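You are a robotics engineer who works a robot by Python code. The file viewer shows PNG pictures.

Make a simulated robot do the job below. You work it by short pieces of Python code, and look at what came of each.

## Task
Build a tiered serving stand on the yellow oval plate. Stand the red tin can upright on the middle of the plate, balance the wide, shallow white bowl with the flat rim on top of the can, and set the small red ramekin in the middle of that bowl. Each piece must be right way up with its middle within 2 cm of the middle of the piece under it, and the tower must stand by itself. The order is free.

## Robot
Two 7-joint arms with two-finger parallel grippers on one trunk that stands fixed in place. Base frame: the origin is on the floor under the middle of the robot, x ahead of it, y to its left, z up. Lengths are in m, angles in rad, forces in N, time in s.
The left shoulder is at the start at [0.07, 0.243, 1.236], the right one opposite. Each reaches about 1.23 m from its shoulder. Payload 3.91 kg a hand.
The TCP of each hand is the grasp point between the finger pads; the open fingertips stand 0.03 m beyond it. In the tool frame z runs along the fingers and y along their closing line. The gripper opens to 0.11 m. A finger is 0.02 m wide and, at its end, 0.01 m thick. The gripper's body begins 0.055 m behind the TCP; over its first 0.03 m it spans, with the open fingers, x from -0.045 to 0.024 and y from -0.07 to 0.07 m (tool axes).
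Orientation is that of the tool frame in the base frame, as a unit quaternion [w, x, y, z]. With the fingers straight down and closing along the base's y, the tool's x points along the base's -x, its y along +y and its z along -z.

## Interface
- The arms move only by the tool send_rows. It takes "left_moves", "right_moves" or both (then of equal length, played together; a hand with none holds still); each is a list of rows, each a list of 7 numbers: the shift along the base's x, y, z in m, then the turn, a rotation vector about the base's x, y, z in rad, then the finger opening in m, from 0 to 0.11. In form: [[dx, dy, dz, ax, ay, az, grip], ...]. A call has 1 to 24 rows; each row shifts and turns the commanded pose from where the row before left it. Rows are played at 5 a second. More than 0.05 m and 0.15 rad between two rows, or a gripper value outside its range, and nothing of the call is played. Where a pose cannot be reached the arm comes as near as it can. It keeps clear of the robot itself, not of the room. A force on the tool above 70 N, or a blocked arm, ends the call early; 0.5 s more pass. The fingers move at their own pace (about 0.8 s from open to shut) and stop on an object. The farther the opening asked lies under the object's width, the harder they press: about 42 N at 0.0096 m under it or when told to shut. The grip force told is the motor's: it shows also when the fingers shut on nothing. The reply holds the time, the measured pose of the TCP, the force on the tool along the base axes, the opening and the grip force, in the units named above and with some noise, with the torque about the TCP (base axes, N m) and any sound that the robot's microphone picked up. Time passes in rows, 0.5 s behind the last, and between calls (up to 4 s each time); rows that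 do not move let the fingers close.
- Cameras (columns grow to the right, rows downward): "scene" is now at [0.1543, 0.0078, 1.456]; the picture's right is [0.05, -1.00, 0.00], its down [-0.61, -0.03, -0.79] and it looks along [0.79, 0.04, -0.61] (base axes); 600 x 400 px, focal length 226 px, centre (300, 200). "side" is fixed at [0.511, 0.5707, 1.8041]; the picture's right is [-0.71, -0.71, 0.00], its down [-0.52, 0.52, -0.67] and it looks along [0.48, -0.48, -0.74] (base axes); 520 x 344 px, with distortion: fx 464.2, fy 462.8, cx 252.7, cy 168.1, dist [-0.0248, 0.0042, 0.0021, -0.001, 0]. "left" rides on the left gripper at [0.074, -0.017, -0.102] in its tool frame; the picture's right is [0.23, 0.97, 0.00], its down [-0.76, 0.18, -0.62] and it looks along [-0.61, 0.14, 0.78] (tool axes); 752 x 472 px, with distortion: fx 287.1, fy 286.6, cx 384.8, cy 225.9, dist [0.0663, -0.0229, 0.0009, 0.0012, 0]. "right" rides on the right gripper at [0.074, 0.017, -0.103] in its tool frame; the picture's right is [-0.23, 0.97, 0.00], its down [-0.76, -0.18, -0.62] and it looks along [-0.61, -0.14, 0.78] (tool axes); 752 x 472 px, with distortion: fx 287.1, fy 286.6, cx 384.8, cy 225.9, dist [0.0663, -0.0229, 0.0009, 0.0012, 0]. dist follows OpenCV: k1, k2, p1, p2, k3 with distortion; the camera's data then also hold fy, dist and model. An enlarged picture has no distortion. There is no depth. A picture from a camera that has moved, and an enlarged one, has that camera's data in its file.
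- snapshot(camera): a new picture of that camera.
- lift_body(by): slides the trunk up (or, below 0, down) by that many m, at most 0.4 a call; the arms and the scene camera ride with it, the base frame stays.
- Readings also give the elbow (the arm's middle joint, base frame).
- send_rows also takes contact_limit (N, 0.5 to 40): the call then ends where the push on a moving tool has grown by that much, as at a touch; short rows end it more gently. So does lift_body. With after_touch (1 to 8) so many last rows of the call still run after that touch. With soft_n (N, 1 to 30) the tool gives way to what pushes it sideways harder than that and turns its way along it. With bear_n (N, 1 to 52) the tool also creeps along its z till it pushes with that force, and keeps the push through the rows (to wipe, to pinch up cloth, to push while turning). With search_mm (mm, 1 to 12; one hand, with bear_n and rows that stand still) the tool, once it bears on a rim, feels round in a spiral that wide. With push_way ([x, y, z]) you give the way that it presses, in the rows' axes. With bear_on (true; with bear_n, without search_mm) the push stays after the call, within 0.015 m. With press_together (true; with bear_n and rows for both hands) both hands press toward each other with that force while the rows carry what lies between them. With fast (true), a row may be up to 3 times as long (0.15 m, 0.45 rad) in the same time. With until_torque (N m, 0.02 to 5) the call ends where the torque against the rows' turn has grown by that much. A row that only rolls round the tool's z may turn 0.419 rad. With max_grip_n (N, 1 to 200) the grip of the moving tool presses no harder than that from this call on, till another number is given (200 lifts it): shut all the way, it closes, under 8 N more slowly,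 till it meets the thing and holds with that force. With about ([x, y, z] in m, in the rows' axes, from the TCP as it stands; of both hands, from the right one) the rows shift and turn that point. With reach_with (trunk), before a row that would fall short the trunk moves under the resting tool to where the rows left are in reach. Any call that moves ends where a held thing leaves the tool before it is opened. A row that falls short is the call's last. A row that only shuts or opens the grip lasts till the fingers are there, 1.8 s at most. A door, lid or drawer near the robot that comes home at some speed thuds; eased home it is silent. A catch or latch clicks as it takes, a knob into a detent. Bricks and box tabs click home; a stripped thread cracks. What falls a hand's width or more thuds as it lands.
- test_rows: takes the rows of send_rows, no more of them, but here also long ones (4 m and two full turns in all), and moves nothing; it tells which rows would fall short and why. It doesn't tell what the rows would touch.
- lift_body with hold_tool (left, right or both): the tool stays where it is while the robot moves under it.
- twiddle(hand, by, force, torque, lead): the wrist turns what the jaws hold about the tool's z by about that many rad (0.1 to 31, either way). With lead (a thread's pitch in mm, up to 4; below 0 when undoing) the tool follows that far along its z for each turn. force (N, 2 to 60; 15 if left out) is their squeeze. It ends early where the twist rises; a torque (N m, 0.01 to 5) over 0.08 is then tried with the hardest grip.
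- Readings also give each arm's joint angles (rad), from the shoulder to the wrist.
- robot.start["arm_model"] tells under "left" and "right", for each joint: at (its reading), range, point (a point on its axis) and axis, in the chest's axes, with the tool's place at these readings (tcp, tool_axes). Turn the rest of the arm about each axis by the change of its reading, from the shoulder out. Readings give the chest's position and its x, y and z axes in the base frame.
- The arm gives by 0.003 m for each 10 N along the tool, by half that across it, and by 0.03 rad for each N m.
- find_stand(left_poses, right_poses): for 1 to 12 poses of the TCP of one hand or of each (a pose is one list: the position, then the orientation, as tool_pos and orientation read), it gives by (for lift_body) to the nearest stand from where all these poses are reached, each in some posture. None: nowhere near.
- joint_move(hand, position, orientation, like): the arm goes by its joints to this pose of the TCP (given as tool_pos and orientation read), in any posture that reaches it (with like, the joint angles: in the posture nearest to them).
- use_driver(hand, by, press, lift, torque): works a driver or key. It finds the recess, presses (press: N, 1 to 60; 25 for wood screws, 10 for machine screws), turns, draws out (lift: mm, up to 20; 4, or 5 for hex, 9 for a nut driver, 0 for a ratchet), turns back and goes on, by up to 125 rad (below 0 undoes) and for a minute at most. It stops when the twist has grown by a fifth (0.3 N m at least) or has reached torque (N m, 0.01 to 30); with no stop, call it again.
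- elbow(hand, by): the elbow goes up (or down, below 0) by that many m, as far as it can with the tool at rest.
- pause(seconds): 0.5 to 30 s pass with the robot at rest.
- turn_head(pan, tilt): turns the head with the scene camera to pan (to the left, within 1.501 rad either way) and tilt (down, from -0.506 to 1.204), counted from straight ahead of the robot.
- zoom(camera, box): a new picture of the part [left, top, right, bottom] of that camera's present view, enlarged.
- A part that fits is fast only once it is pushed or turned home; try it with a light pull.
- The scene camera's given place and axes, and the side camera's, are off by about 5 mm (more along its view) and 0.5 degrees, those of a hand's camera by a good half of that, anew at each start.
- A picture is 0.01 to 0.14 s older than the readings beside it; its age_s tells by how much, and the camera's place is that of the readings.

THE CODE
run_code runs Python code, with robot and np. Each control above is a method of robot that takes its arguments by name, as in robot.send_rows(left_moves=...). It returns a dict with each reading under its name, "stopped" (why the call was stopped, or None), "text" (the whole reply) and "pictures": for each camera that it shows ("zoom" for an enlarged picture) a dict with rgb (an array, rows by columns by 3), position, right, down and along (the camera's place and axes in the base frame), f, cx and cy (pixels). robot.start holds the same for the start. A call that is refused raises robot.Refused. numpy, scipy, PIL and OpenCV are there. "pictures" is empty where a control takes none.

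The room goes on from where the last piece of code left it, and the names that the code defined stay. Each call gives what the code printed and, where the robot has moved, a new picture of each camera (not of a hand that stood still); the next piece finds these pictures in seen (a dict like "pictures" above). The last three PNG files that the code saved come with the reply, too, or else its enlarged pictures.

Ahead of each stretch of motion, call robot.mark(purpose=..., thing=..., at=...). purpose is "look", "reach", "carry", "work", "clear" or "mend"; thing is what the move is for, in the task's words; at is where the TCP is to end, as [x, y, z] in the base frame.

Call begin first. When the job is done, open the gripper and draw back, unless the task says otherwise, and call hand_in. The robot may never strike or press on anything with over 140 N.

Request:
begin()

```text
The code runs in /workdir/runs/start0.
time: 0.0
left_tool_pos: [0.7215, 0.5246, 1.2352]
left_orientation: [0.0, 0.0, 1.0, -0.001]
left_contact_force: [0.1, -0.4, -0.8]
left_ft_torque: [0.05, 0.01, 0.0]
left_opening: 0.1101
left_gripper_force: 0.0
left_joint angles: [1.405, 1.175, -0.974, 1.754, 1.581, -2.012, 0.56]
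left_elbow: [0.3074, 0.729, 1.2166]
right_tool_pos: [0.8905, -0.2164, 1.1938]
right_orientation: [0.0, 0.0, 1.0, 0.0]
right_contact_force: [-0.1, -0.3, 0.0]
right_ft_torque: [0.0, 0.0, -0.02]
right_opening: 0.1103
right_gripper_force: 0.0
right_joint angles: [1.41, 0.586, -1.005, 1.464, 1.361, -2.018, 0.791]
right_elbow: [0.5319, -0.5155, 1.1794]
trunk travel left (down, up): [-0.681, 0.259]
chest position: [0.0129, 0.0021, 1.2342]
chest axes: [[0.9999, -0.0002, -0.01], [0.0002, 1.0, -0.0021], [0.01, 0.0021, 0.9999]]
head pan, tilt: [0.054, 0.644]
at 0 s; pictures: scene, right, left, side
```

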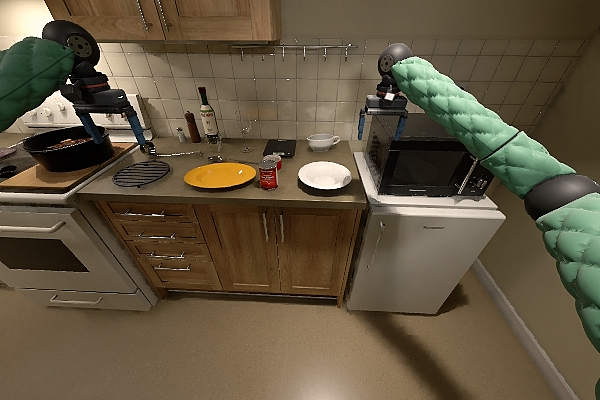

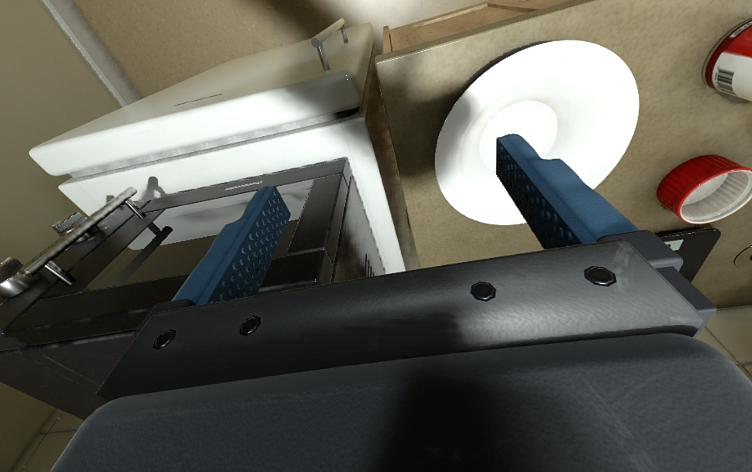

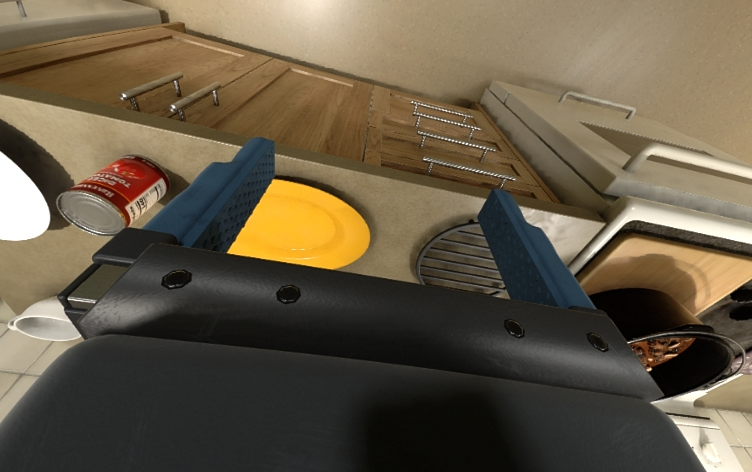

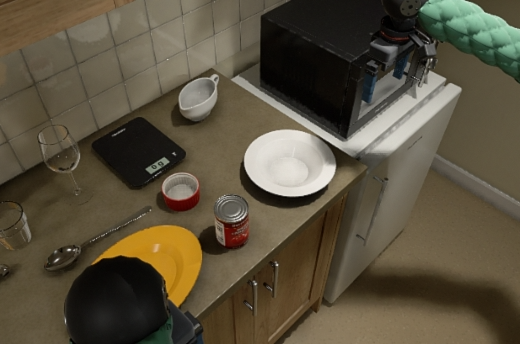

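```python
import pickle
from PIL import Image
S=robot.start
print({k:v for k,v in S.items() if k not in('pictures','text')})
for k,p in S['pictures'].items(): print(k,{a:b for a,b in p.items() if a!='rgb'})
Z={}
Z['s1']=robot.zoom(camera='scene',box=[170,120,370,220])['pictures']['zoom']
Z['d1']=robot.zoom(camera='side',box=[140,115,350,260])['pictures']['zoom']
Z['d2']=robot.zoom(camera='side',box=[50,160,270,320])['pictures']['zoom']
for k,p in Z.items(): print(k,p['rgb'].shape,{a:b for a,b in p.items() if a!='rgb'})
```

```text
{'stopped': None, 'time': 0.0, 'left_tool_pos': [0.7215, 0.5246, 1.2352], 'left_orientation': [0.0, 0.0, 1.0, -0.001], 'left_contact_force': [0.1, -0.4, -0.8], 'left_ft_torque': [0.05, 0.01, 0.0], 'left_opening': 0.1101, 'left_gripper_force': 0.0, 'left_joint angles': [1.405, 1.175, -0.974, 1.754, 1.581, -2.012, 0.56], 'left_elbow': [0.3074, 0.729, 1.2166], 'right_tool_pos': [0.8905, -0.2164, 1.1938], 'right_orientation': [0.0, 0.0, 1.0, 0.0], 'right_contact_force': [-0.1, -0.3, 0.0], 'right_ft_torque': [0.0, 0.0, -0.02], 'right_opening': 0.1103, 'right_gripper_force': 0.0, 'right_joint angles': [1.41, 0.586, -1.005, 1.464, 1.361, -2.018, 0.791], 'right_elbow': [0.5319, -0.5155, 1.1794], 'trunk travel left (down, up)': [-0.681, 0.259], 'chest position': [0.0129, 0.0021, 1.2342], 'chest axes': [[0.9999, -0.0002, -0.01], [0.0002, 1.0, -0.0021], [0.01, 0.0021, 0.9999]], 'head pan, tilt': [0.054, 0.644], 'arm_model': {'left': {'at': [1.40569, 1.1753, -0.97442, 1.75406, 1.58179, -2.01236, 0.56008], 'range': [[-1.15192, 2.96706], [-0.40143, 2.56563], [-2.56563, 2.56563], [0.03491, 2.51327], [-2.86234, 2.86234], [-2.00713, 2.00713], [-3.00197, 3.00197]], 'point': [[0.0576, 0.1533, 0.0017], [0.0576, 0.2399, 0.0018], [0.1194, 0.3896, -0.0075], [0.2947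, 0.7272, -0.0131], [0.4353, 0.6816, 0.058], [0.6925, 0.5178, 0.2071], [0.6935, 0.5181, 0.1522]], 'axis': [[0.0, -1.0, -0.0021], [0.1544, -0.0021, 0.988], [-0.3806, -0.923, 0.0575], [0.3843, -0.2144, -0.898], [-0.7577, 0.4825, -0.4395], [-0.5317, -0.8468, -0.013], [-0.0183, -0.0039, 0.9998]], 'slides': [False, False, False, False, False, False, False], 'tcp': [0.696, 0.5186, 0.0172], 'tool_axes': [[-0.9998, 0.0006, -0.0183], [0.0005, 1.0, 0.0039], [0.0183, 0.0039, -0.9998]]}, 'right': {'at': [1.41058, 0.58661, -1.00531, 1.4652, 1.36205, -2.01725, 0.79046], 'range': [[-1.15192, 2.96706], [-0.40143, 2.56563], [-2.56563, 2.56563], [0.03491, 2.51327], [-2.86234, 2.86234], [-2.00713, 2.00713], [-3.00197, 3.00197]], 'point': [[0.0576, -0.1585, 0.001], [0.0576, -0.2451, 0.0008], [0.1912, -0.3349, -0.0196], [0.5231, -0.5182, -0.0501], [0.6514, -0.4392, 0.0146], [0.8639, -0.2219, 0.1658], [0.865, -0.2218, 0.1108]], 'axis': [[0.0, -1.0, -0.0021], [-0.1497, 0.0021, -0.9887], [0.8235, -0.5532, -0.1259], [-0.1668, -0.4481, 0.8783], [0.6261, 0.64, 0.4454], [0.7106, -0.7035, 0.012], [0.0192, 0.0024, -0.9998]], 'slides': [False, False, False, False, False, False, False], 'tcp': [0.8676, -0.2214, -0.0242], 'tool_axes': [[-0.9998, 0.0, -0.0192], [0.0, 1.0, 0.0024], [0.0192, 0.0024, -0.9998]]}}}
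scene {'position': array([0.1543, 0.0078, 1.456 ]), 'right': array([ 0.0535, -0.9986,  0.0016]), 'down': array([-0.6072, -0.0338, -0.7938]), 'along': array([ 0.7927,  0.0415, -0.6081]), 'f': 225.7, 'cx': 300.0, 'cy': 200.0, 'age_s': 0.083}
right {'position': array([ 0.8182, -0.1986,  1.2964]), 'right': array([ 0.2283,  0.9736, -0.003 ]), 'down': array([ 0.7621, -0.1769,  0.6229]), 'along': array([ 0.6058, -0.1445, -0.7824]), 'f': 287.1, 'cx': 384.8, 'cy': 225.9, 'fy': 286.6, 'dist': array([ 0.0663, -0.0229,  0.0009,  0.0012,  0.    ]), 'model': 'radial', 'age_s': 0.093}
left {'position': array([0.6475, 0.5061, 1.3386]), 'right': array([-2.257e-01,  9.742e-01,  4.000e-04]), 'down': array([0.7621, 0.1764, 0.623 ]), 'along': array([ 0.6068,  0.1409, -0.7822]), 'f': 287.1, 'cx': 384.8, 'cy': 225.9, 'fy': 286.6, 'dist': array([ 0.0663, -0.0229,  0.0009,  0.0012,  0.    ]), 'model': 'radial', 'age_s': 0.091}
side {'position': array([0.511 , 0.5707, 1.8041]), 'right': array([-0.7066, -0.7076,  0.    ]), 'down': array([-0.5225,  0.5217, -0.6744]), 'along': array([ 0.4772, -0.4765, -0.7384]), 'f': 464.2, 'cx': 252.7, 'cy': 168.1, 'fy': 462.8, 'dist': array([-0.0248,  0.0042,  0.0021, -0.001 ,  0.    ]), 'model': 'radial', 'age_s': 0.098}
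s1 (400, 600, 3) {'position': array([0.1543, 0.0078, 1.456 ]), 'right': array([ 0.0535, -0.9986,  0.0016]), 'down': array([-0.6072, -0.0338, -0.7938]), 'along': array([ 0.7927,  0.0415, -0.6081]), 'f': 677.2, 'cx': 390.0, 'cy': 290.0, 'age_s': 0.083}
d1 (347, 520, 3) {'position': array([0.511 , 0.5707, 1.8041]), 'right': array([-0.7066, -0.7076,  0.    ]), 'down': array([-0.5225,  0.5217, -0.6744]), 'along': array([ 0.4772, -0.4765, -0.7384]), 'f': 1104.3, 'cx': 278.1, 'cy': 127.1, 'age_s': 0.098}
d2 (347, 520, 3) {'position': array([0.511 , 0.5707, 1.8041]), 'right': array([-0.7066, -0.7076,  0.    ]), 'down': array([-0.5225,  0.5217, -0.6744]), 'along': array([ 0.4772, -0.4765, -0.7384]), 'f': 998.4, 'cx': 460.0, 'cy': 17.9, 'age_s': 0.098}
at 0 s; pictures: 002_zoom.png, 003_zoom.png, 004_zoom.png
```

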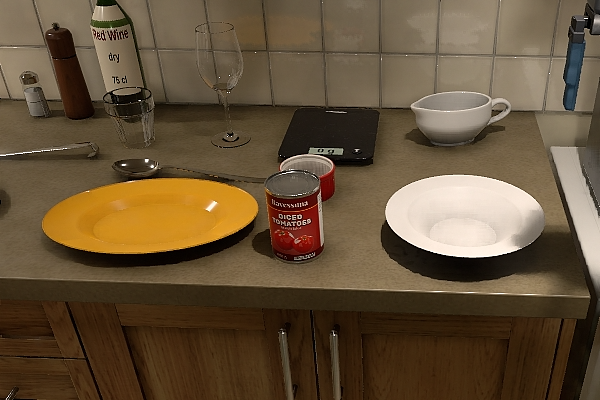

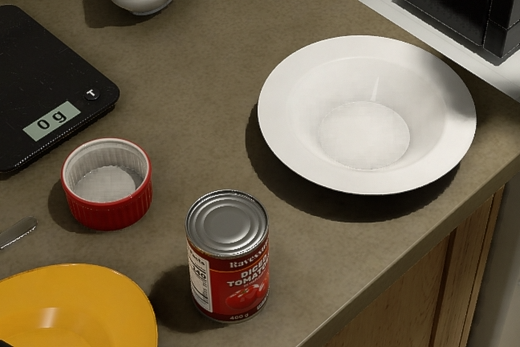

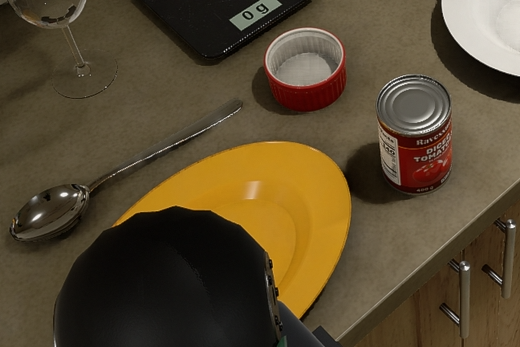

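```python
def zm(name,cam,box):
    Z[name]=robot.zoom(camera=cam,box=box)['pictures']['zoom']; return Z[name]
zm('s_can','scene',[235,145,305,195]);zm('s_bowl','scene',[288,150,363,200]);zm('s_plate','scene',[175,147,265,207])
zm('d_can','side',[150,165,280,255]);zm('d_bowl','side',[230,122,350,204])
zm('r_bowl','right',[400,20,752,240]);zm('l_can','left',[0,120,210,260]);zm('l_plate','left',[190,150,400,285])
def sheet(names,fn,scale=1.5):
    ims=[Image.fromarray(Z[n]['rgb']) for n in names]
    ims=[i.resize((int(i.width*scale),int(i.height*scale)),Image.LANCZOS) for i in ims]
    W=max(i.width for i in ims);H=sum(i.height for i in ims)
    o=Image.new('RGB',(W,H));y=0
    for i in ims:o.paste(i,(0,y));y+=i.height
    o.save(fn)
for n in Z: Image.fromarray(Z[n]['rgb']).save('z_'+n+'.png')
import os;print(os.getcwd())
sheet(['s_can'],'a.png',2);sheet(['s_bowl'],'b.png',2);sheet(['s_plate'],'c.png',2)
```

```text
/workdir/runs/start0
at 0 s; pictures: a.png, b.png, c.png
```

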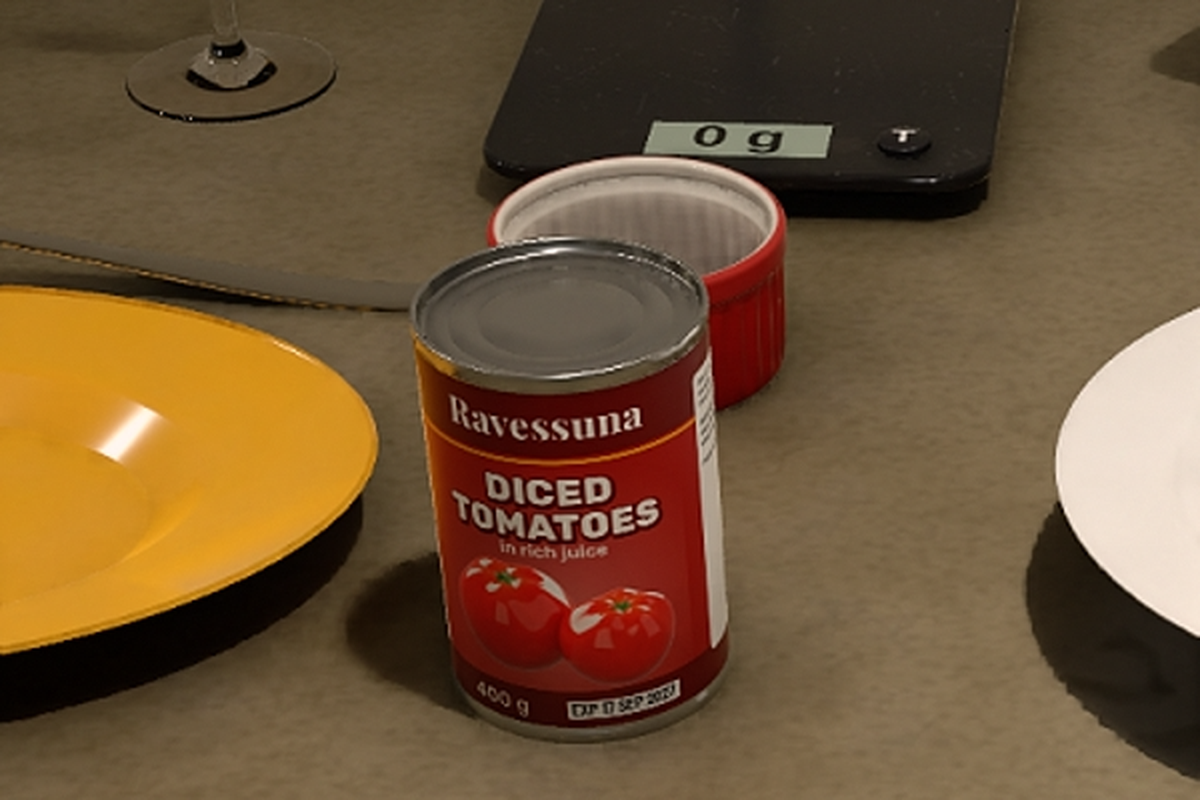

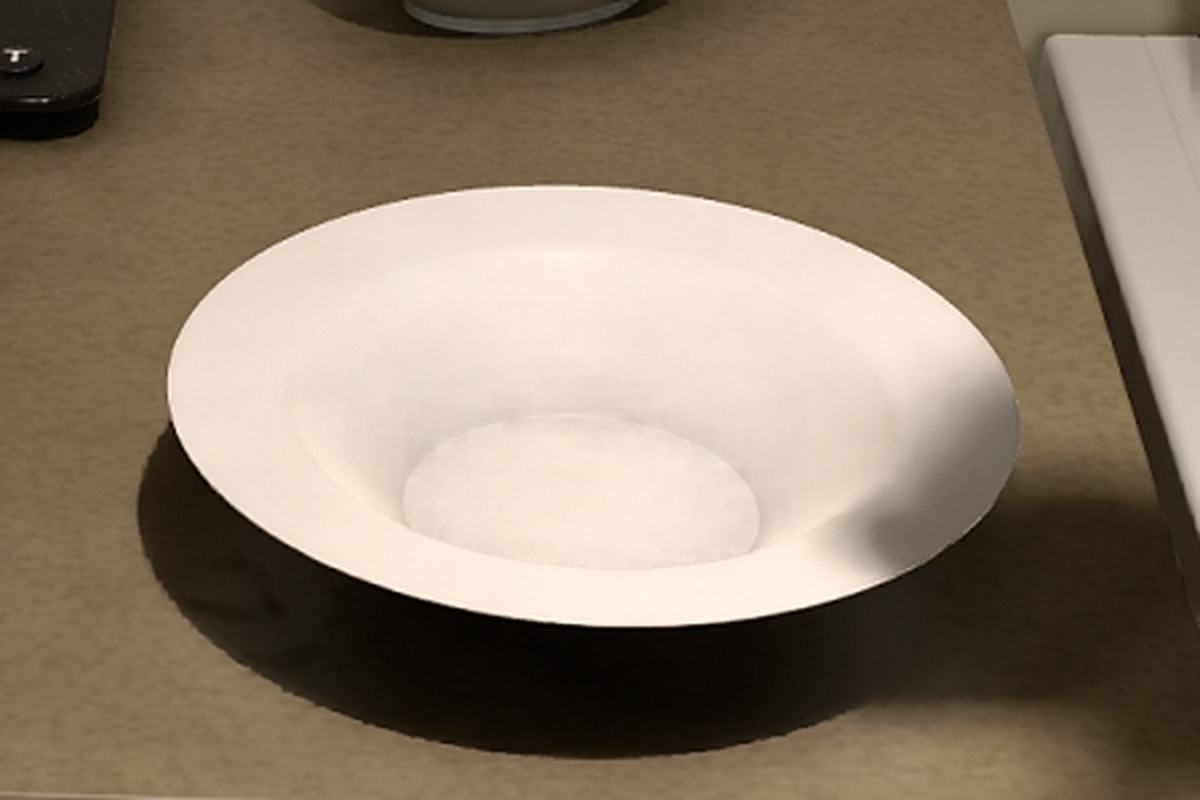

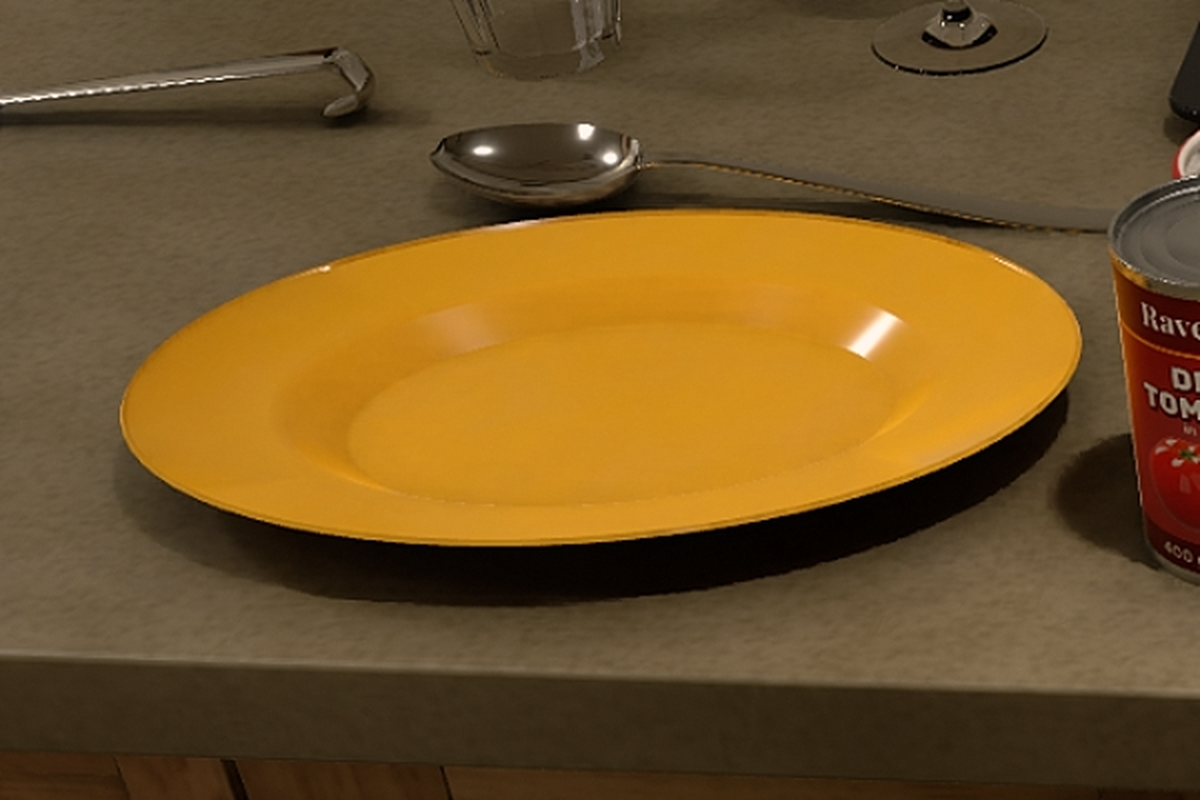

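```python
sheet(['d_can'],'a.png',2);sheet(['d_bowl'],'b.png',2);sheet(['r_bowl','l_can','l_plate'],'c.png',1)
```

```text
at 0 s; pictures: a.png, b.png, c.png
```

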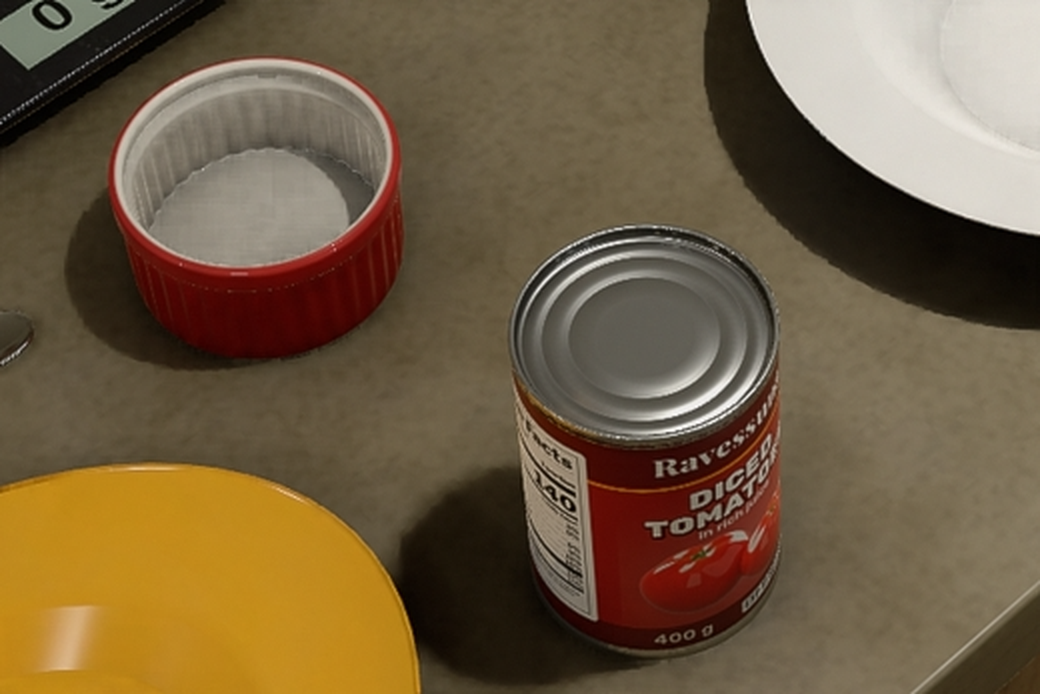

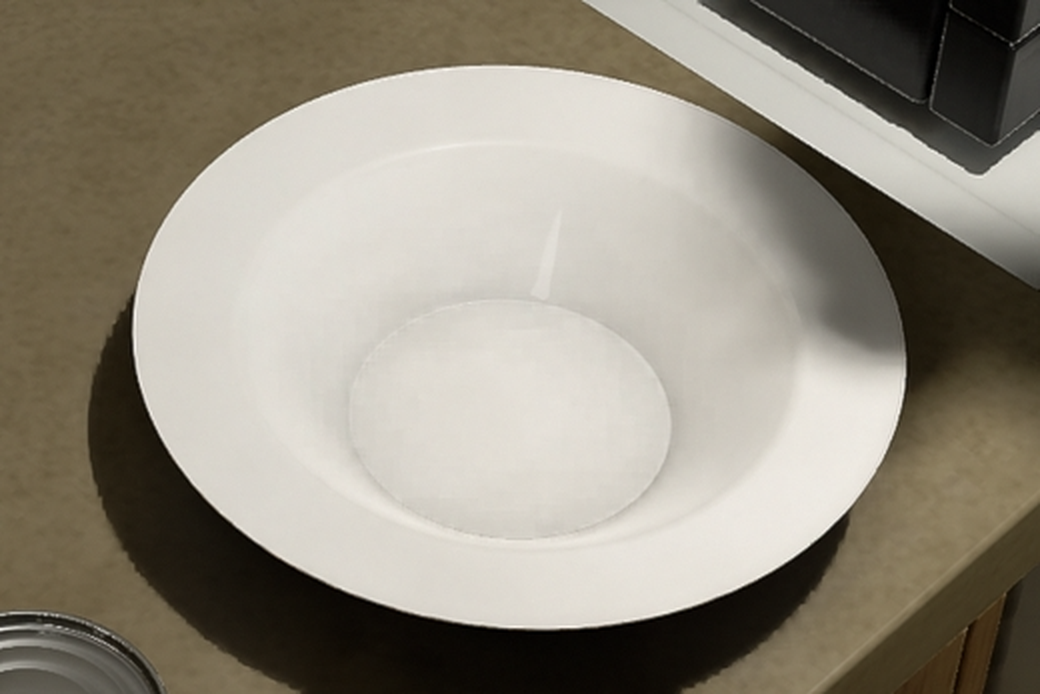

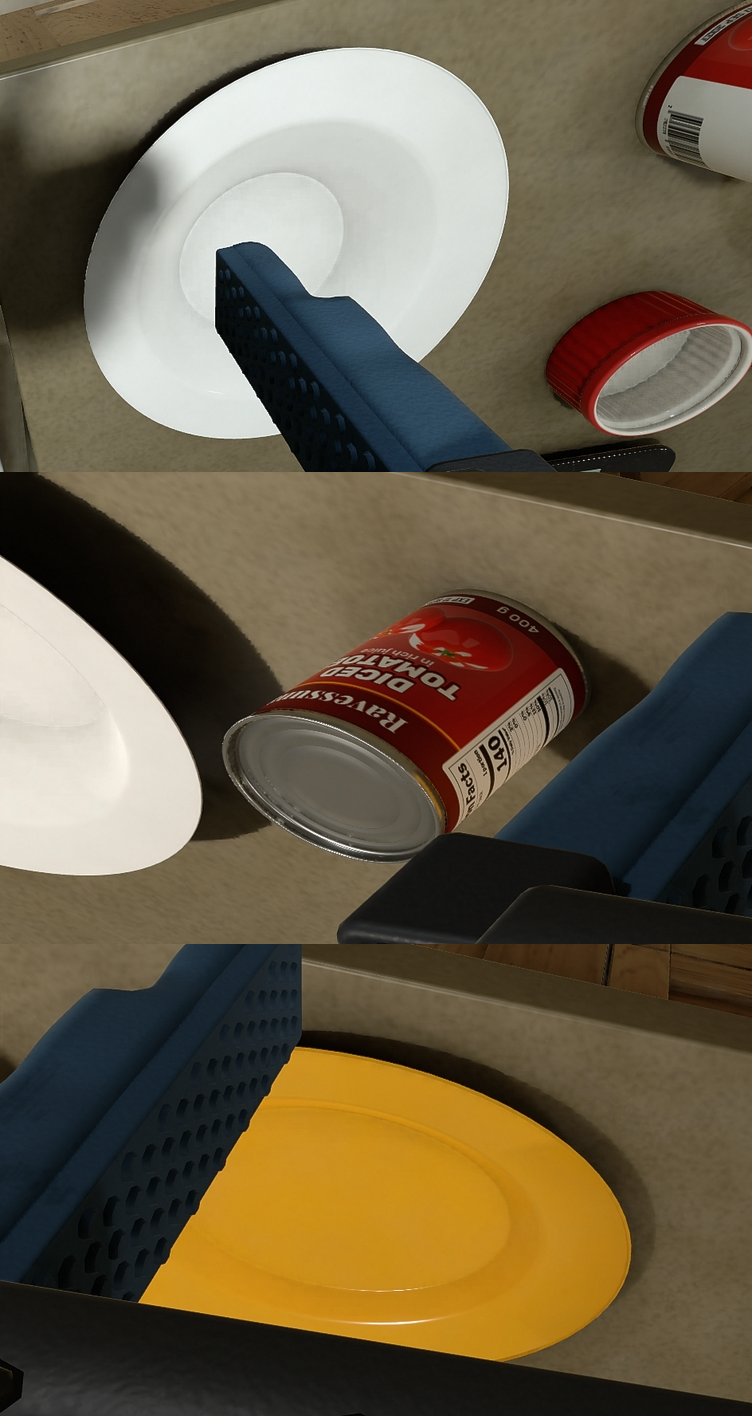

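```python
import cv2
from scipy.optimize import least_squares
from scipy.spatial.transform import Rotation as Rot
def ray(p,uv):
    uv=np.atleast_2d(np.array(uv,float))
    if 'dist' in p:
        K=np.array([[p['f'],0,p['cx']],[0,p['fy'],p['cy']],[0,0,1]])
        n=cv2.undistortPoints(uv[:,None],K,np.array(p['dist']))[:,0]
    else: n=(uv-[p['cx'],p['cy']])/p['f']
    d=n[:,:1]*p['right']+n[:,1:]*p['down']+p['along']
    return d/np.linalg.norm(d,axis=1,keepdims=True)
def onz(p,uv,z):
    d=ray(p,uv);return p['position']+d*((z-p['position'][2])/d[:,2:])
def proj(p,X):
    X=np.atleast_2d(X)-p['position'];c=np.c_[X@p['right'],X@p['down'],X@p['along']]
    if 'dist' in p:
        K=np.array([[p['f'],0,p['cx']],[0,p['fy'],p['cy']],[0,0,1]])
        return cv2.projectPoints(c,np.zeros(3),np.zeros(3),K,np.array(p['dist']))[0][:,0]
    return c[:,:2]/c[:,2:]*p['f']+[p['cx'],p['cy']]
def circ2(P):
    A=np.c_[2*P[:,:2],np.ones(len(P))];s=np.linalg.lstsq(A,(P[:,:2]**2).sum(1),rcond=None)[0]
    return np.r_[s[:2],np.sqrt(s[2]+s[0]**2+s[1]**2)]
def fitc(obs,x0):
    def f(x): return np.concatenate([np.linalg.norm(onz(Z[n],uv,x[2])[:,:2]-x[:2],axis=1)-x[3] for n,uv in obs])
    r=least_squares(f,x0);x=r.x
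    print(x.round(4),'rms',np.sqrt((r.fun**2).mean()).round(4),[(n,circ2(onz(Z[n],uv,x[2])).round(4)) for n,uv in obs]);return x
A=lambda l,s=2,off=(0,0):(np.array(l,float)-off)/s
O={}
O['can']=[('s_can',A([(411,312),(440,268),(500,244),(565,236),(640,247),(690,272),(709,303),(690,340),(640,365),(560,377),(480,367),(430,342)])),
 ('d_can',A([(510,335),(530,278),(580,238),(645,225),(715,240),(762,278),(779,330),(760,385),(710,425),(645,439),(575,424),(528,385)])),
 ('l_can',A([(222,745),(240,718),(280,711),(340,724),(400,759),(435,797),(442,828),(385,862),(320,849),(265,817),(232,780)],1,(0,472)))]
O['ram']=[('s_can',A([(488,232),(505,198),(560,167),(640,155),(720,167),(770,193),(786,225),(765,262),(715,285)])),
 ('d_can',A([(109,172),(130,115),(190,70),(260,57),(330,70),(385,110),(402,165),(380,220),(320,263),(245,277),(175,263),(125,222)])),
 ('r_bowl',A([(585,408),(600,370),(650,330),(715,316),(748,330),(735,383),(690,417),(630,436),(596,428)],1))]
O['bowl']=[('s_bowl',A([(167,385),(200,310),(300,233),(430,194),(560,184),(700,198),(850,245),(970,325),(1019,420),(985,510),(900,572),(760,616),(620,627),(470,610),(320,563),(210,478)])),
 ('d_bowl',A([(132,325),(165,220),(250,132),(370,80),(500,65),(650,88),(780,152),(870,245),(906,365),(870,485),(780,570),(660,618),(550,629),(400,608),(260,545),(165,440)])),
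 ('r_bowl',A([(84,300),(110,200),(180,118),(270,65),(360,48),(450,75),(500,135),(508,190),(485,275),(425,355),(235,438),(150,418),(100,365)],1))]
O['bowlfloor']=[('s_bowl',A([(403,500),(425,455),(490,422),(570,412),(660,427),(730,465),(760,520)])),
 ('d_bowl',A([(349,412),(375,348),(440,308),(505,298),(580,313),(645,360),(671,425),(645,490),(590,527),(520,539),(440,523),(375,478)])),
 ('r_bowl',A([(180,268),(195,220),(235,183),(282,172),(325,188),(343,225),(332,265),(190,305)],1))]
O['bowlin']=[('s_bowl',A([(285,385),(330,310),(430,260),(565,245),(700,262),(830,320),(895,415),(850,505),(740,556),(620,570),(480,552),(350,492)])),
 ('d_bowl',A([(232,330),(270,220),(370,162),(490,142),(630,168),(750,240),(803,355),(770,455),(670,523),(540,548),(400,520),(280,440)]))]
F={}
for k in O: print(k,end=' ');F[k]=fitc(O[k],[.9,.1,.95,.05])
```

```text
can [0.9683 0.1772 1.0141 0.0379] rms 0.004 [('s_can', array([0.9628, 0.1824, 0.0373])), ('d_can', array([0.9725, 0.1747, 0.0374])), ('l_can', array([0.9697, 0.1747, 0.0387]))]
ram [1.1408 0.1881 0.9484 0.0455] rms 0.0043 [('s_can', array([1.1341, 0.1941, 0.0459])), ('d_can', array([1.1447, 0.1836, 0.0456])), ('r_bowl', array([1.1397, 0.1884, 0.0468]))]
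bowl [ 1.0117 -0.0606  0.9481  0.1159] rms 0.004 [('s_bowl', array([ 1.0077, -0.0557,  0.1149])), ('d_bowl', array([ 1.0153, -0.0662,  0.1161])), ('r_bowl', array([ 1.0121, -0.0592,  0.1168]))]
bowlfloor [ 1.0113 -0.061   0.911   0.049 ] rms 0.0037 [('s_bowl', array([ 1.0051, -0.0555,  0.0493])), ('d_bowl', array([ 1.0144, -0.0647,  0.0496])), ('r_bowl', array([ 1.0102, -0.0606,  0.0497]))]
bowlin [ 1.0147 -0.0623  0.9424  0.0848] rms 0.0049 [('s_bowl', array([ 1.0115, -0.0558,  0.0842])), ('d_bowl', array([ 1.0176, -0.0681,  0.0851]))]
at 0 s; pictures: none, as the robot has not moved
```

```python
def yellow_edge(p):
    im=p['rgb'].astype(float);m=((im[...,0]-im[...,2]>95)&(im[...,1]>0.5*im[...,0])).astype(np.uint8)
    m=cv2.morphologyEx(m,cv2.MORPH_OPEN,np.ones((3,3),np.uint8))
    c=max(cv2.findContours(m,cv2.RETR_EXTERNAL,cv2.CHAIN_APPROX_NONE)[0],key=cv2.contourArea)[:,0].astype(float)
    return c+0.5
c1=yellow_edge(Z['s_plate'])[::40]
c2=yellow_edge(Z['l_plate']);c2=c2[(c2[:,0]>310)&((c2[:,1]<350)|(c2[:,0]>530))][::30]
c3=yellow_edge(Z['d2']);c3=c3[(c3[:,1]<200)|((c3[:,0]>310))][::20]
PL=[('s_plate',c1),('l_plate',c2),('d2',c3)]
PF=[('s_plate',A([(347,440),(375,392),(470,352),(600,326),(700,322),(800,333),(880,365),(897,395),(865,440),(780,475),(660,498),(540,505),(430,497),(370,475)])),
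    ('l_plate',A([(300,1107),(380,1119),(450,1148),(500,1190),(511,1220),(490,1262),(440,1284),(380,1291),(300,1283),(230,1258)],1,(0,944)))]
O['canbot']=[('s_can',A([(460,690),(490,722),(540,739),(590,742),(650,733),(700,708),(724,675)])),('d_can',A([(545,600),(590,642),(650,658),(710,647),(755,615),(777,575)])),('r_bowl',A([(637,115),(645,85),(675,45),(715,15)],1))]
O['rambot']=[('d_can',A([(160,320),(205,350),(260,358),(320,346),(370,313)])),('s_can',A([(722,408),(755,393),(778,370)]))]
EDGE=[('s_plate',A([(20,653),(600,671),(1180,692)])),('l_can',A([(400,478),(580,513),(745,546)],1,(0,472))),('r_bowl',A([(5,77),(150,44),(320,5)],1)),('d_bowl',A([(830,672),(930,590),(1030,507)]))]
def adj(p,d):
    q=dict(p);R=Rot.from_rotvec(d[3:]).as_matrix();q['position']=p['position']+d[:3]
    for k in('right','down','along'):q[k]=R@p[k]
    return q
def ell(P,x):
    c,s=np.cos(x[5]),np.sin(x[5]);d=P[:,:2]-x[:2];u=d@[c,s];v=d@[-s,c]
    r=np.hypot(u/x[3],v/x[4]);return (r-1)*r/np.hypot(u/x[3]**2,v/x[4]**2)
cams='sdlr'
def unpack(x): return dict(cam={c:x[6*i:6*i+6] for i,c in enumerate(cams)},can=x[24:28],ram=x[28:32],bowl=x[32:36],bf=x[36:38],bi=x[38:40],plate=x[40:46],pf=x[46:49],zc=x[49],rb=x[50],edge=x[51:53])
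def res(x):
    u=unpack(x);C=lambda n:adj(Z[n],u['cam'][n[0]]);r=[]
    M=dict(can=u['can'],ram=u['ram'],bowl=u['bowl'],bowlfloor=np.r_[u['bowl'][:2],u['bf']],bowlin=np.r_[u['bowl'][:2],u['bi']],canbot=np.r_[u['can'][:2],u['zc'],u['can'][3]],rambot=np.r_[u['ram'][:2],u['zc']+.002,u['rb']])
    for k,m in M.items():
        for n,uv in O[k]: r.append((np.linalg.norm(onz(C(n),uv,m[2])[:,:2]-m[:2],axis=1)-m[3])/(.003 if k=='bowlin' else .001))
    for n,uv in PL:r.append(ell(onz(C(n),uv,u['plate'][2]),u['plate'])/.0012)
    pf=np.r_[u['plate'][:2],u['pf'],u['plate'][5]]
    for n,uv in PF:r.append(ell(onz(C(n),uv,pf[2]),pf)/.002)
    for n,uv in EDGE:
        P=onz(C(n),uv,u['zc']);r.append((P[:,0]-u['edge'][0]-u['edge'][1]*P[:,1])/.002)
    for c in cams: r.append(u['cam'][c]/(np.r_[[.004]*3,[.006]*3]*(1 if c in'sd' else .55)))
    return np.concatenate(r)
x0=np.r_[np.zeros(24),F['can'],F['ram'],F['bowl'],.911,.049,.942,.085,.99,.39,.925,.1,.15,0,.905,.06,.09,.9,.043,.86,0]
sol=least_squares(res,x0,loss='soft_l1');U=unpack(sol.x)
np.set_printoptions(precision=4,suppress=True,linewidth=160)
for k,v in U.items():print(k,v)
print(np.sqrt((sol.fun**2).mean()));print(np.sqrt(np.diag(np.linalg.inv(sol.jac.T@sol.jac)))[24:])
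zm('s_all','scene',[130,0,500,247]);sheet(['s_all'],'a.png',2)
zm('s_rh','scene',[335,35,440,150]);sheet(['s_rh'],'b.png',2)
zm('d_rh','side',[320,0,480,120]);sheet(['d_rh'],'c.png',2)
```

```text
cam {'s': array([ 0.0018,  0.0035,  0.0036, -0.0041,  0.0009, -0.0083]), 'd': array([ 0.0005,  0.0021, -0.0005, -0.0016,  0.0055, -0.0002]), 'l': array([ 0.0003, -0.001 ,  0.0002, -0.0025,  0.0079,  0.0052]), 'r': array([-0.001 , -0.0005, -0.0009,  0.0008,  0.001 ,  0.0009])}
can [0.9661 0.1776 1.016  0.0373]
ram [1.1364 0.1866 0.9505 0.0455]
bowl [ 1.0077 -0.0613  0.9517  0.1151]
bf [0.9128 0.0494]
bi [0.9484 0.0838]
plate [1.0137 0.403  0.9318 0.1077 0.1567 0.1037]
pf [0.9131 0.0601 0.0913]
zc 0.9062899996462119
rb 0.04361330593184783
edge [ 0.8778 -0.0012]
0.743660688426838
[0.0025 0.002  0.0026 0.0003 0.0031 0.0022 0.0029 0.0003 0.0027 0.0021 0.0028 0.0005 0.003  0.0003 0.0029 0.0008 0.0028 0.0024 0.003  0.0006 0.0009 0.0085
 0.0031 0.0009 0.001  0.003  0.0008 0.0024 0.0043]
at 0 s; pictures: a.png, b.png, c.png
```

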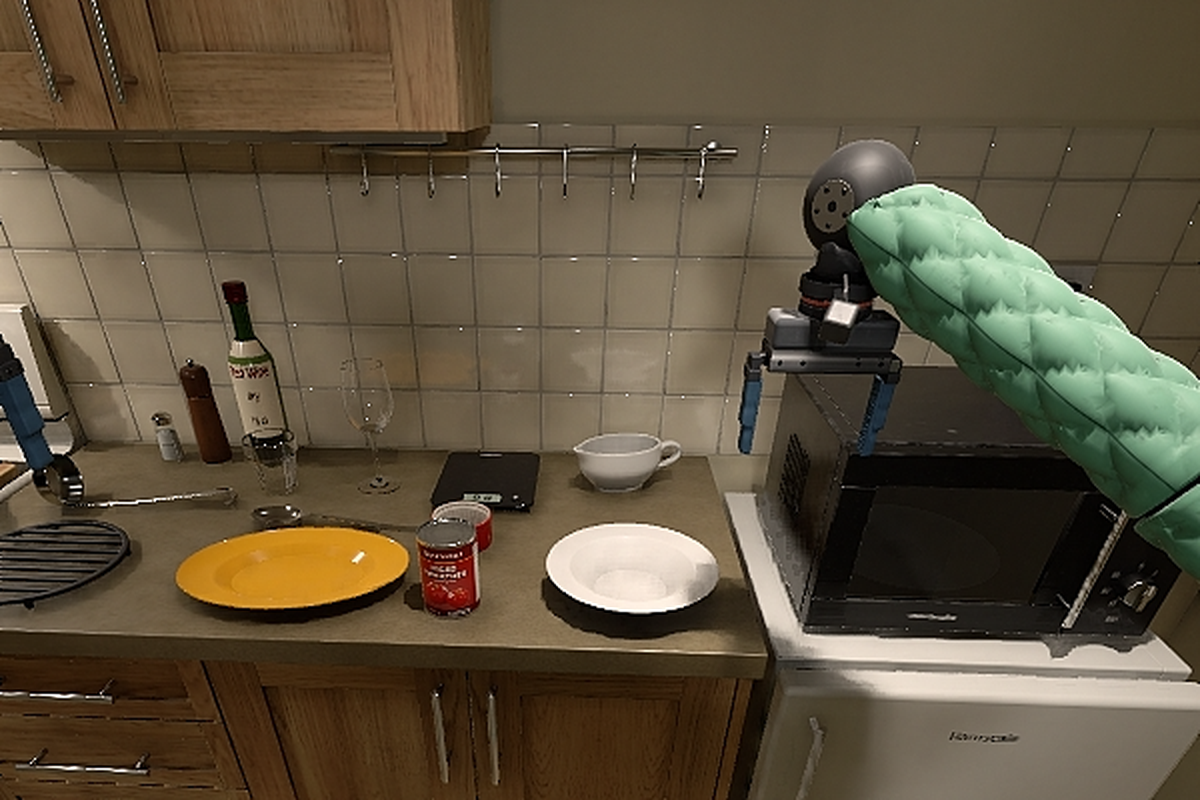

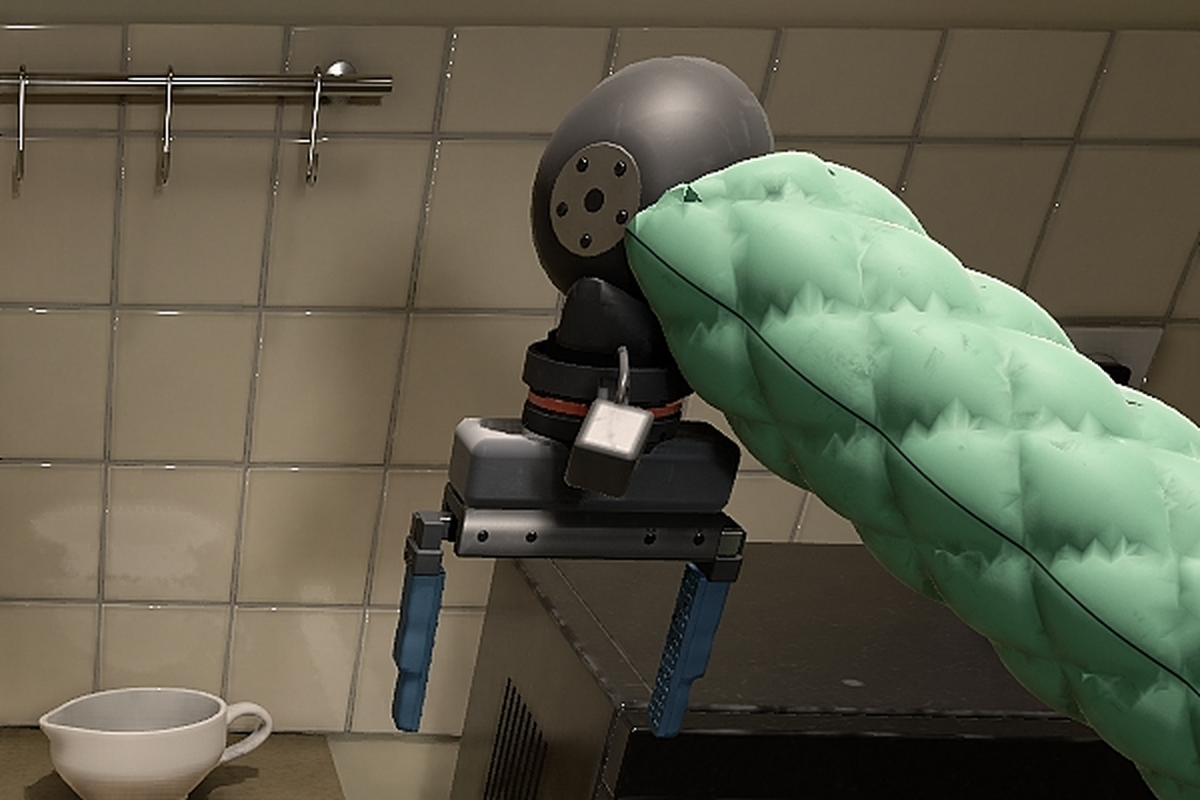

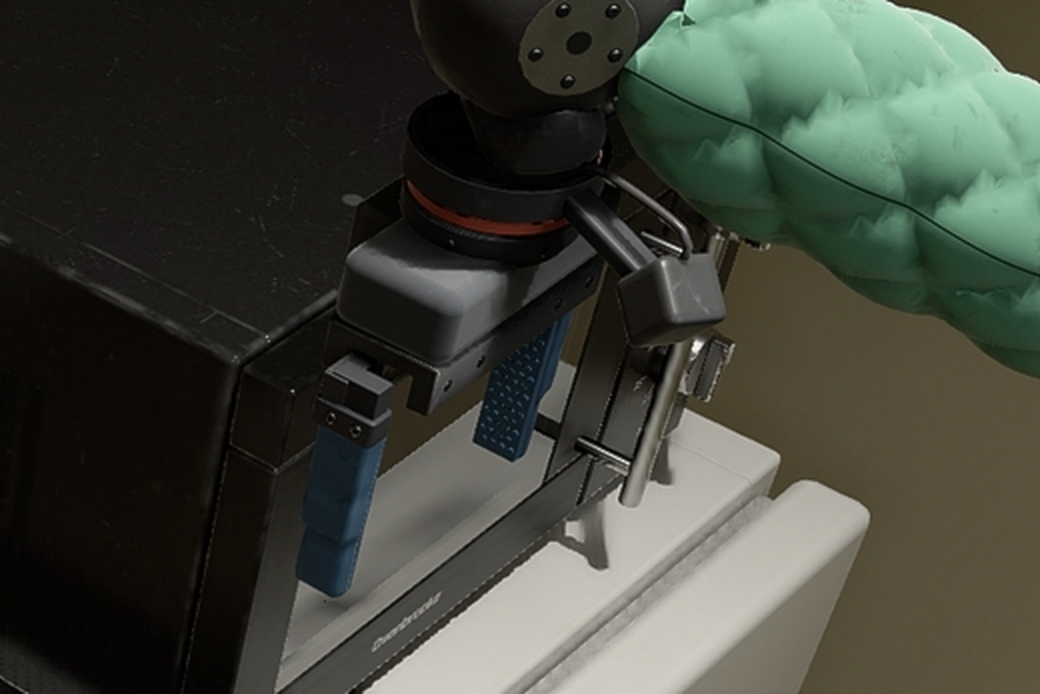

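```python
from scipy.spatial.transform import Slerp
from math import comb
def q2R(q): return Rot.from_quat([q[1],q[2],q[3],q[0]])
def R2q(R): q=R.as_quat();return [q[3],q[0],q[1],q[2]]
DOWN=q2R([0,0,1,0])
def ori(tilt,yaw=0,roll=0): return Rot.from_euler('z',yaw,degrees=True)*Rot.from_euler('y',-tilt,degrees=True)*DOWN*Rot.from_euler('z',roll,degrees=True)
last=S
def pose(h): return np.array(last[h+'_tool_pos']),q2R(last[h+'_orientation'])
def plan(p0,R0,ctrl,R1,g0,g1=None,v=0.04,w=0.13,nmin=3,rs=(0,1)):
    # Bezier curve through control points, eased at both ends
    P=np.array([p0]+list(ctrl),float);k=len(P)-1;t=np.linspace(0,1,400)
    B=sum(comb(k,i)*(t**i*(1-t)**(k-i))[:,None]*P[i] for i in range(k+1))
    s=np.r_[0,np.cumsum(np.linalg.norm(np.diff(B,axis=0),axis=1))];L=max(s[-1],1e-9)
    g1=g0 if g1 is None else g1;rv=(R1*R0.inv()).as_rotvec()
    for n in range(nmin,200):
        u=np.linspace(0,1,n+1);e=u-0.5*np.sin(2*np.pi*u)/(2*np.pi)
        X=np.c_[[np.interp(e*L,s,B[:,j]) for j in range(3)]].T
        er=np.clip((e-rs[0])/(rs[1]-rs[0]),0,1)
        d=np.diff(X,axis=0);a=np.diff(er)[:,None]*rv
        if np.linalg.norm(d,axis=1).max()<=v and np.linalg.norm(a,axis=1).max()<=w:break
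    return np.c_[d,a,np.full(n,g1)].tolist()
def rep(r,h):
    print('stopped:',r['stopped'],'| t',r['time'],{k[len(h)+1:]:v for k,v in r.items() if k.startswith(h+'_')}, {k:v for k,v in r.items() if 'sound' in k or k=='chest position'})
def send(h,rows,**kw):
    global last
    last=robot.send_rows(**{h+'_moves':rows},**kw);rep(last,h);return last
def go(h,ctrl,R1,g,v=0.04,w=0.13,nmin=3,rs=(0,1),**kw):
    p0,R0=pose(h);rows=plan(p0,R0,ctrl,R0 if R1 is None else R1,g,None,v,w,nmin,rs);assert len(rows)<=24,len(rows)
    return send(h,rows,**kw)
def test(h,poses):
    p,R=pose(h);rows=[]
    for q,Q in poses: rows.append(list(np.r_[np.array(q)-p,(Q*R.inv()).as_rotvec(),0.05]));p,R=np.array(q),Q
    print(robot.test_rows(**{h+'_moves':rows})['text'])
test('left',[([.935,.178,1.075],ori(20)),([.966,.178,.988],ori(20)),([.966,.178,1.06],ori(20)),([1.014,.403,1.06],ori(20)),([1.014,.403,.995],ori(20)),([.95,.45,1.15],ori(20)),([1.09,.187,1.05],ori(30)),([1.136,.187,.94],ori(30)),([1.1,.187,1.15],ori(30)),([1.014,.403,1.15],ori(30)),([1.014,.403,1.07],ori(30))])
for roll in (90,-90):
    print(roll,ori(80,10,roll).as_matrix().T)
    test('right',[([.82,-.09,.97],ori(80,10,roll)),([.89,-.08,.95],ori(80,10,roll)),([.89,-.08,1.1],ori(80,10,roll)),([.91,.35,1.1],ori(80,25,roll)),([.91,.35,1.065],ori(80,25,roll)),([.82,.3,1.08],ori(80,25,roll))])
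def tri(obs):
    Am=np.zeros((3,3));b=np.zeros(3)
    for p,uv in obs:
        d=ray(p,uv)[0];M=np.eye(3)-np.outer(d,d);Am+=M;b+=M@p['position']
    return np.linalg.solve(Am,b)
print('microwave corner',tri([(Z['s_rh'],(311,355)),(Z['d_rh'],(120,185))]))
print('glass top',tri([(Z['s1'],(215,27)),(S['pictures']['side'],(53,134))]))
```

```text
every row is in reach
90 [[-0.1736  0.9848 -0.    ]
 [ 0.171   0.0302  0.9848]
 [ 0.9698  0.171  -0.1736]]
every row is in reach
-90 [[ 0.1736 -0.9848 -0.    ]
 [-0.171  -0.0302 -0.9848]
 [ 0.9698  0.171  -0.1736]]
every row is in reach
microwave corner [ 1.0346 -0.307   1.1126]
glass top [1.3283 0.3651 1.1132]
at 0 s; pictures: scene, side
```

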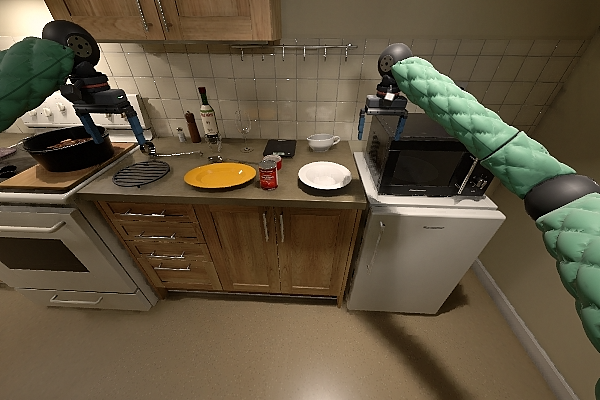

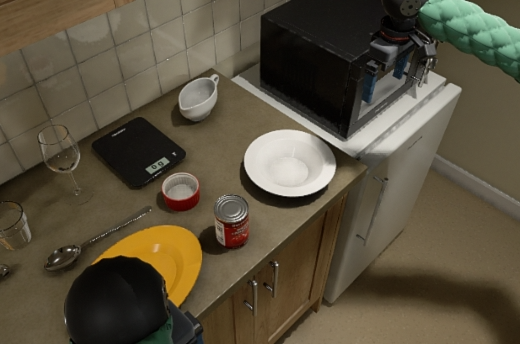

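```python
Rc=ori(20);zc_=Rc.apply([0,0,1]);gc=np.array([.9661,.1776,.988]);pre=gc-0.085*zc_
robot.mark(purpose='reach',thing='red tin can',at=gc.tolist())
go('left',[pre-0.12*zc_+[0,.02,0],pre],Rc,0.11,v=0.045)
```

```text
stopped: None | t 4.2 {'tool_pos': [0.9373, 0.1744, 1.0705], 'orientation': [0.173, 0.0, 0.985, 0.001], 'contact_force': [-0.5, 0.5, -0.1], 'ft_torque': [0.0, -0.01, 0.01], 'opening': 0.1101, 'gripper_force': 0.0, 'joint angles': [1.381, 0.63, -1.243, 1.566, 1.133, -1.553, 0.864], 'elbow': [0.5214, 0.532, 1.1594]} {'chest position': [0.0153, 0.0002, 1.2358]}
at 4 s; pictures: scene, left, side
```

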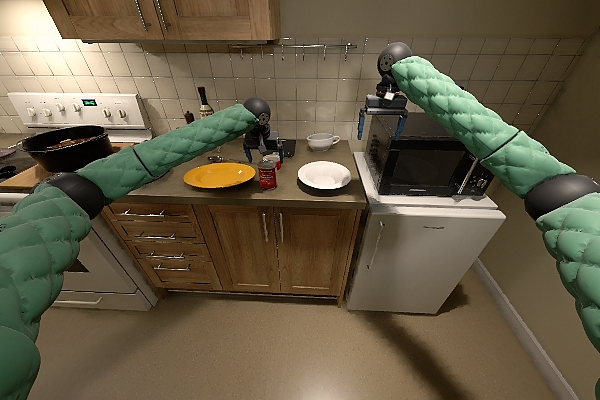

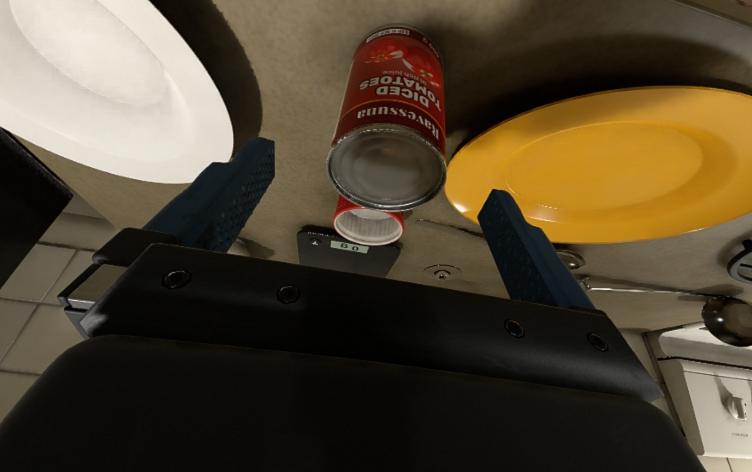

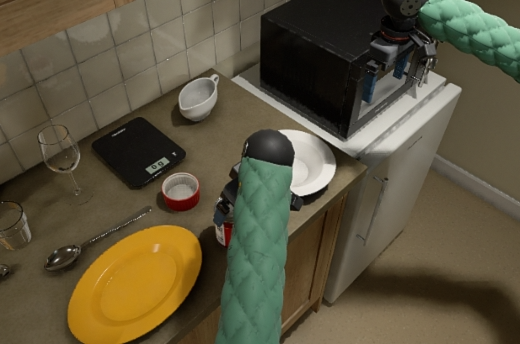

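```python
zm('l2_can','left',[210,15,580,255]);zm('l2_plate','left',[430,60,752,262]);zm('d_plate','side',[50,215,230,344])
def cpts(m,n=72):
    t=np.linspace(0,2*np.pi,n,endpoint=False)
    if len(m)==4: return np.c_[m[0]+m[3]*np.cos(t),m[1]+m[3]*np.sin(t),np.full(n,m[2])]
    c,s=np.cos(m[5]),np.sin(m[5]);u,v=m[3]*np.cos(t),m[4]*np.sin(t)
    return np.c_[m[0]+c*u-s*v,m[1]+s*u+c*v,np.full(n,m[2])]
def over(p,ms,fn,s=2):
    im=cv2.resize(np.ascontiguousarray(p['rgb']),None,fx=s,fy=s,interpolation=cv2.INTER_CUBIC)
    for m in ms:
        for u in proj(p,cpts(m) if np.ndim(m)==1 else m)*s:
            if np.abs(u).max()<5000: cv2.circle(im,(int(round(u[0])),int(round(u[1]))),2,(0,255,255),-1)
    Image.fromarray(im).save(fn)
over(Z['l2_can'],[U['can'],U['ram'],np.r_[U['can'][:2],U['zc'],U['can'][3]],U['plate'],U['bowl']],'a.png')
over(Z['l2_plate'],[U['plate']],'b.png');over(adj(Z['d_plate'],U['cam']['d']),[U['plate']],'c.png')
```

```text
at 4 s; pictures: a.png, b.png, c.png
```

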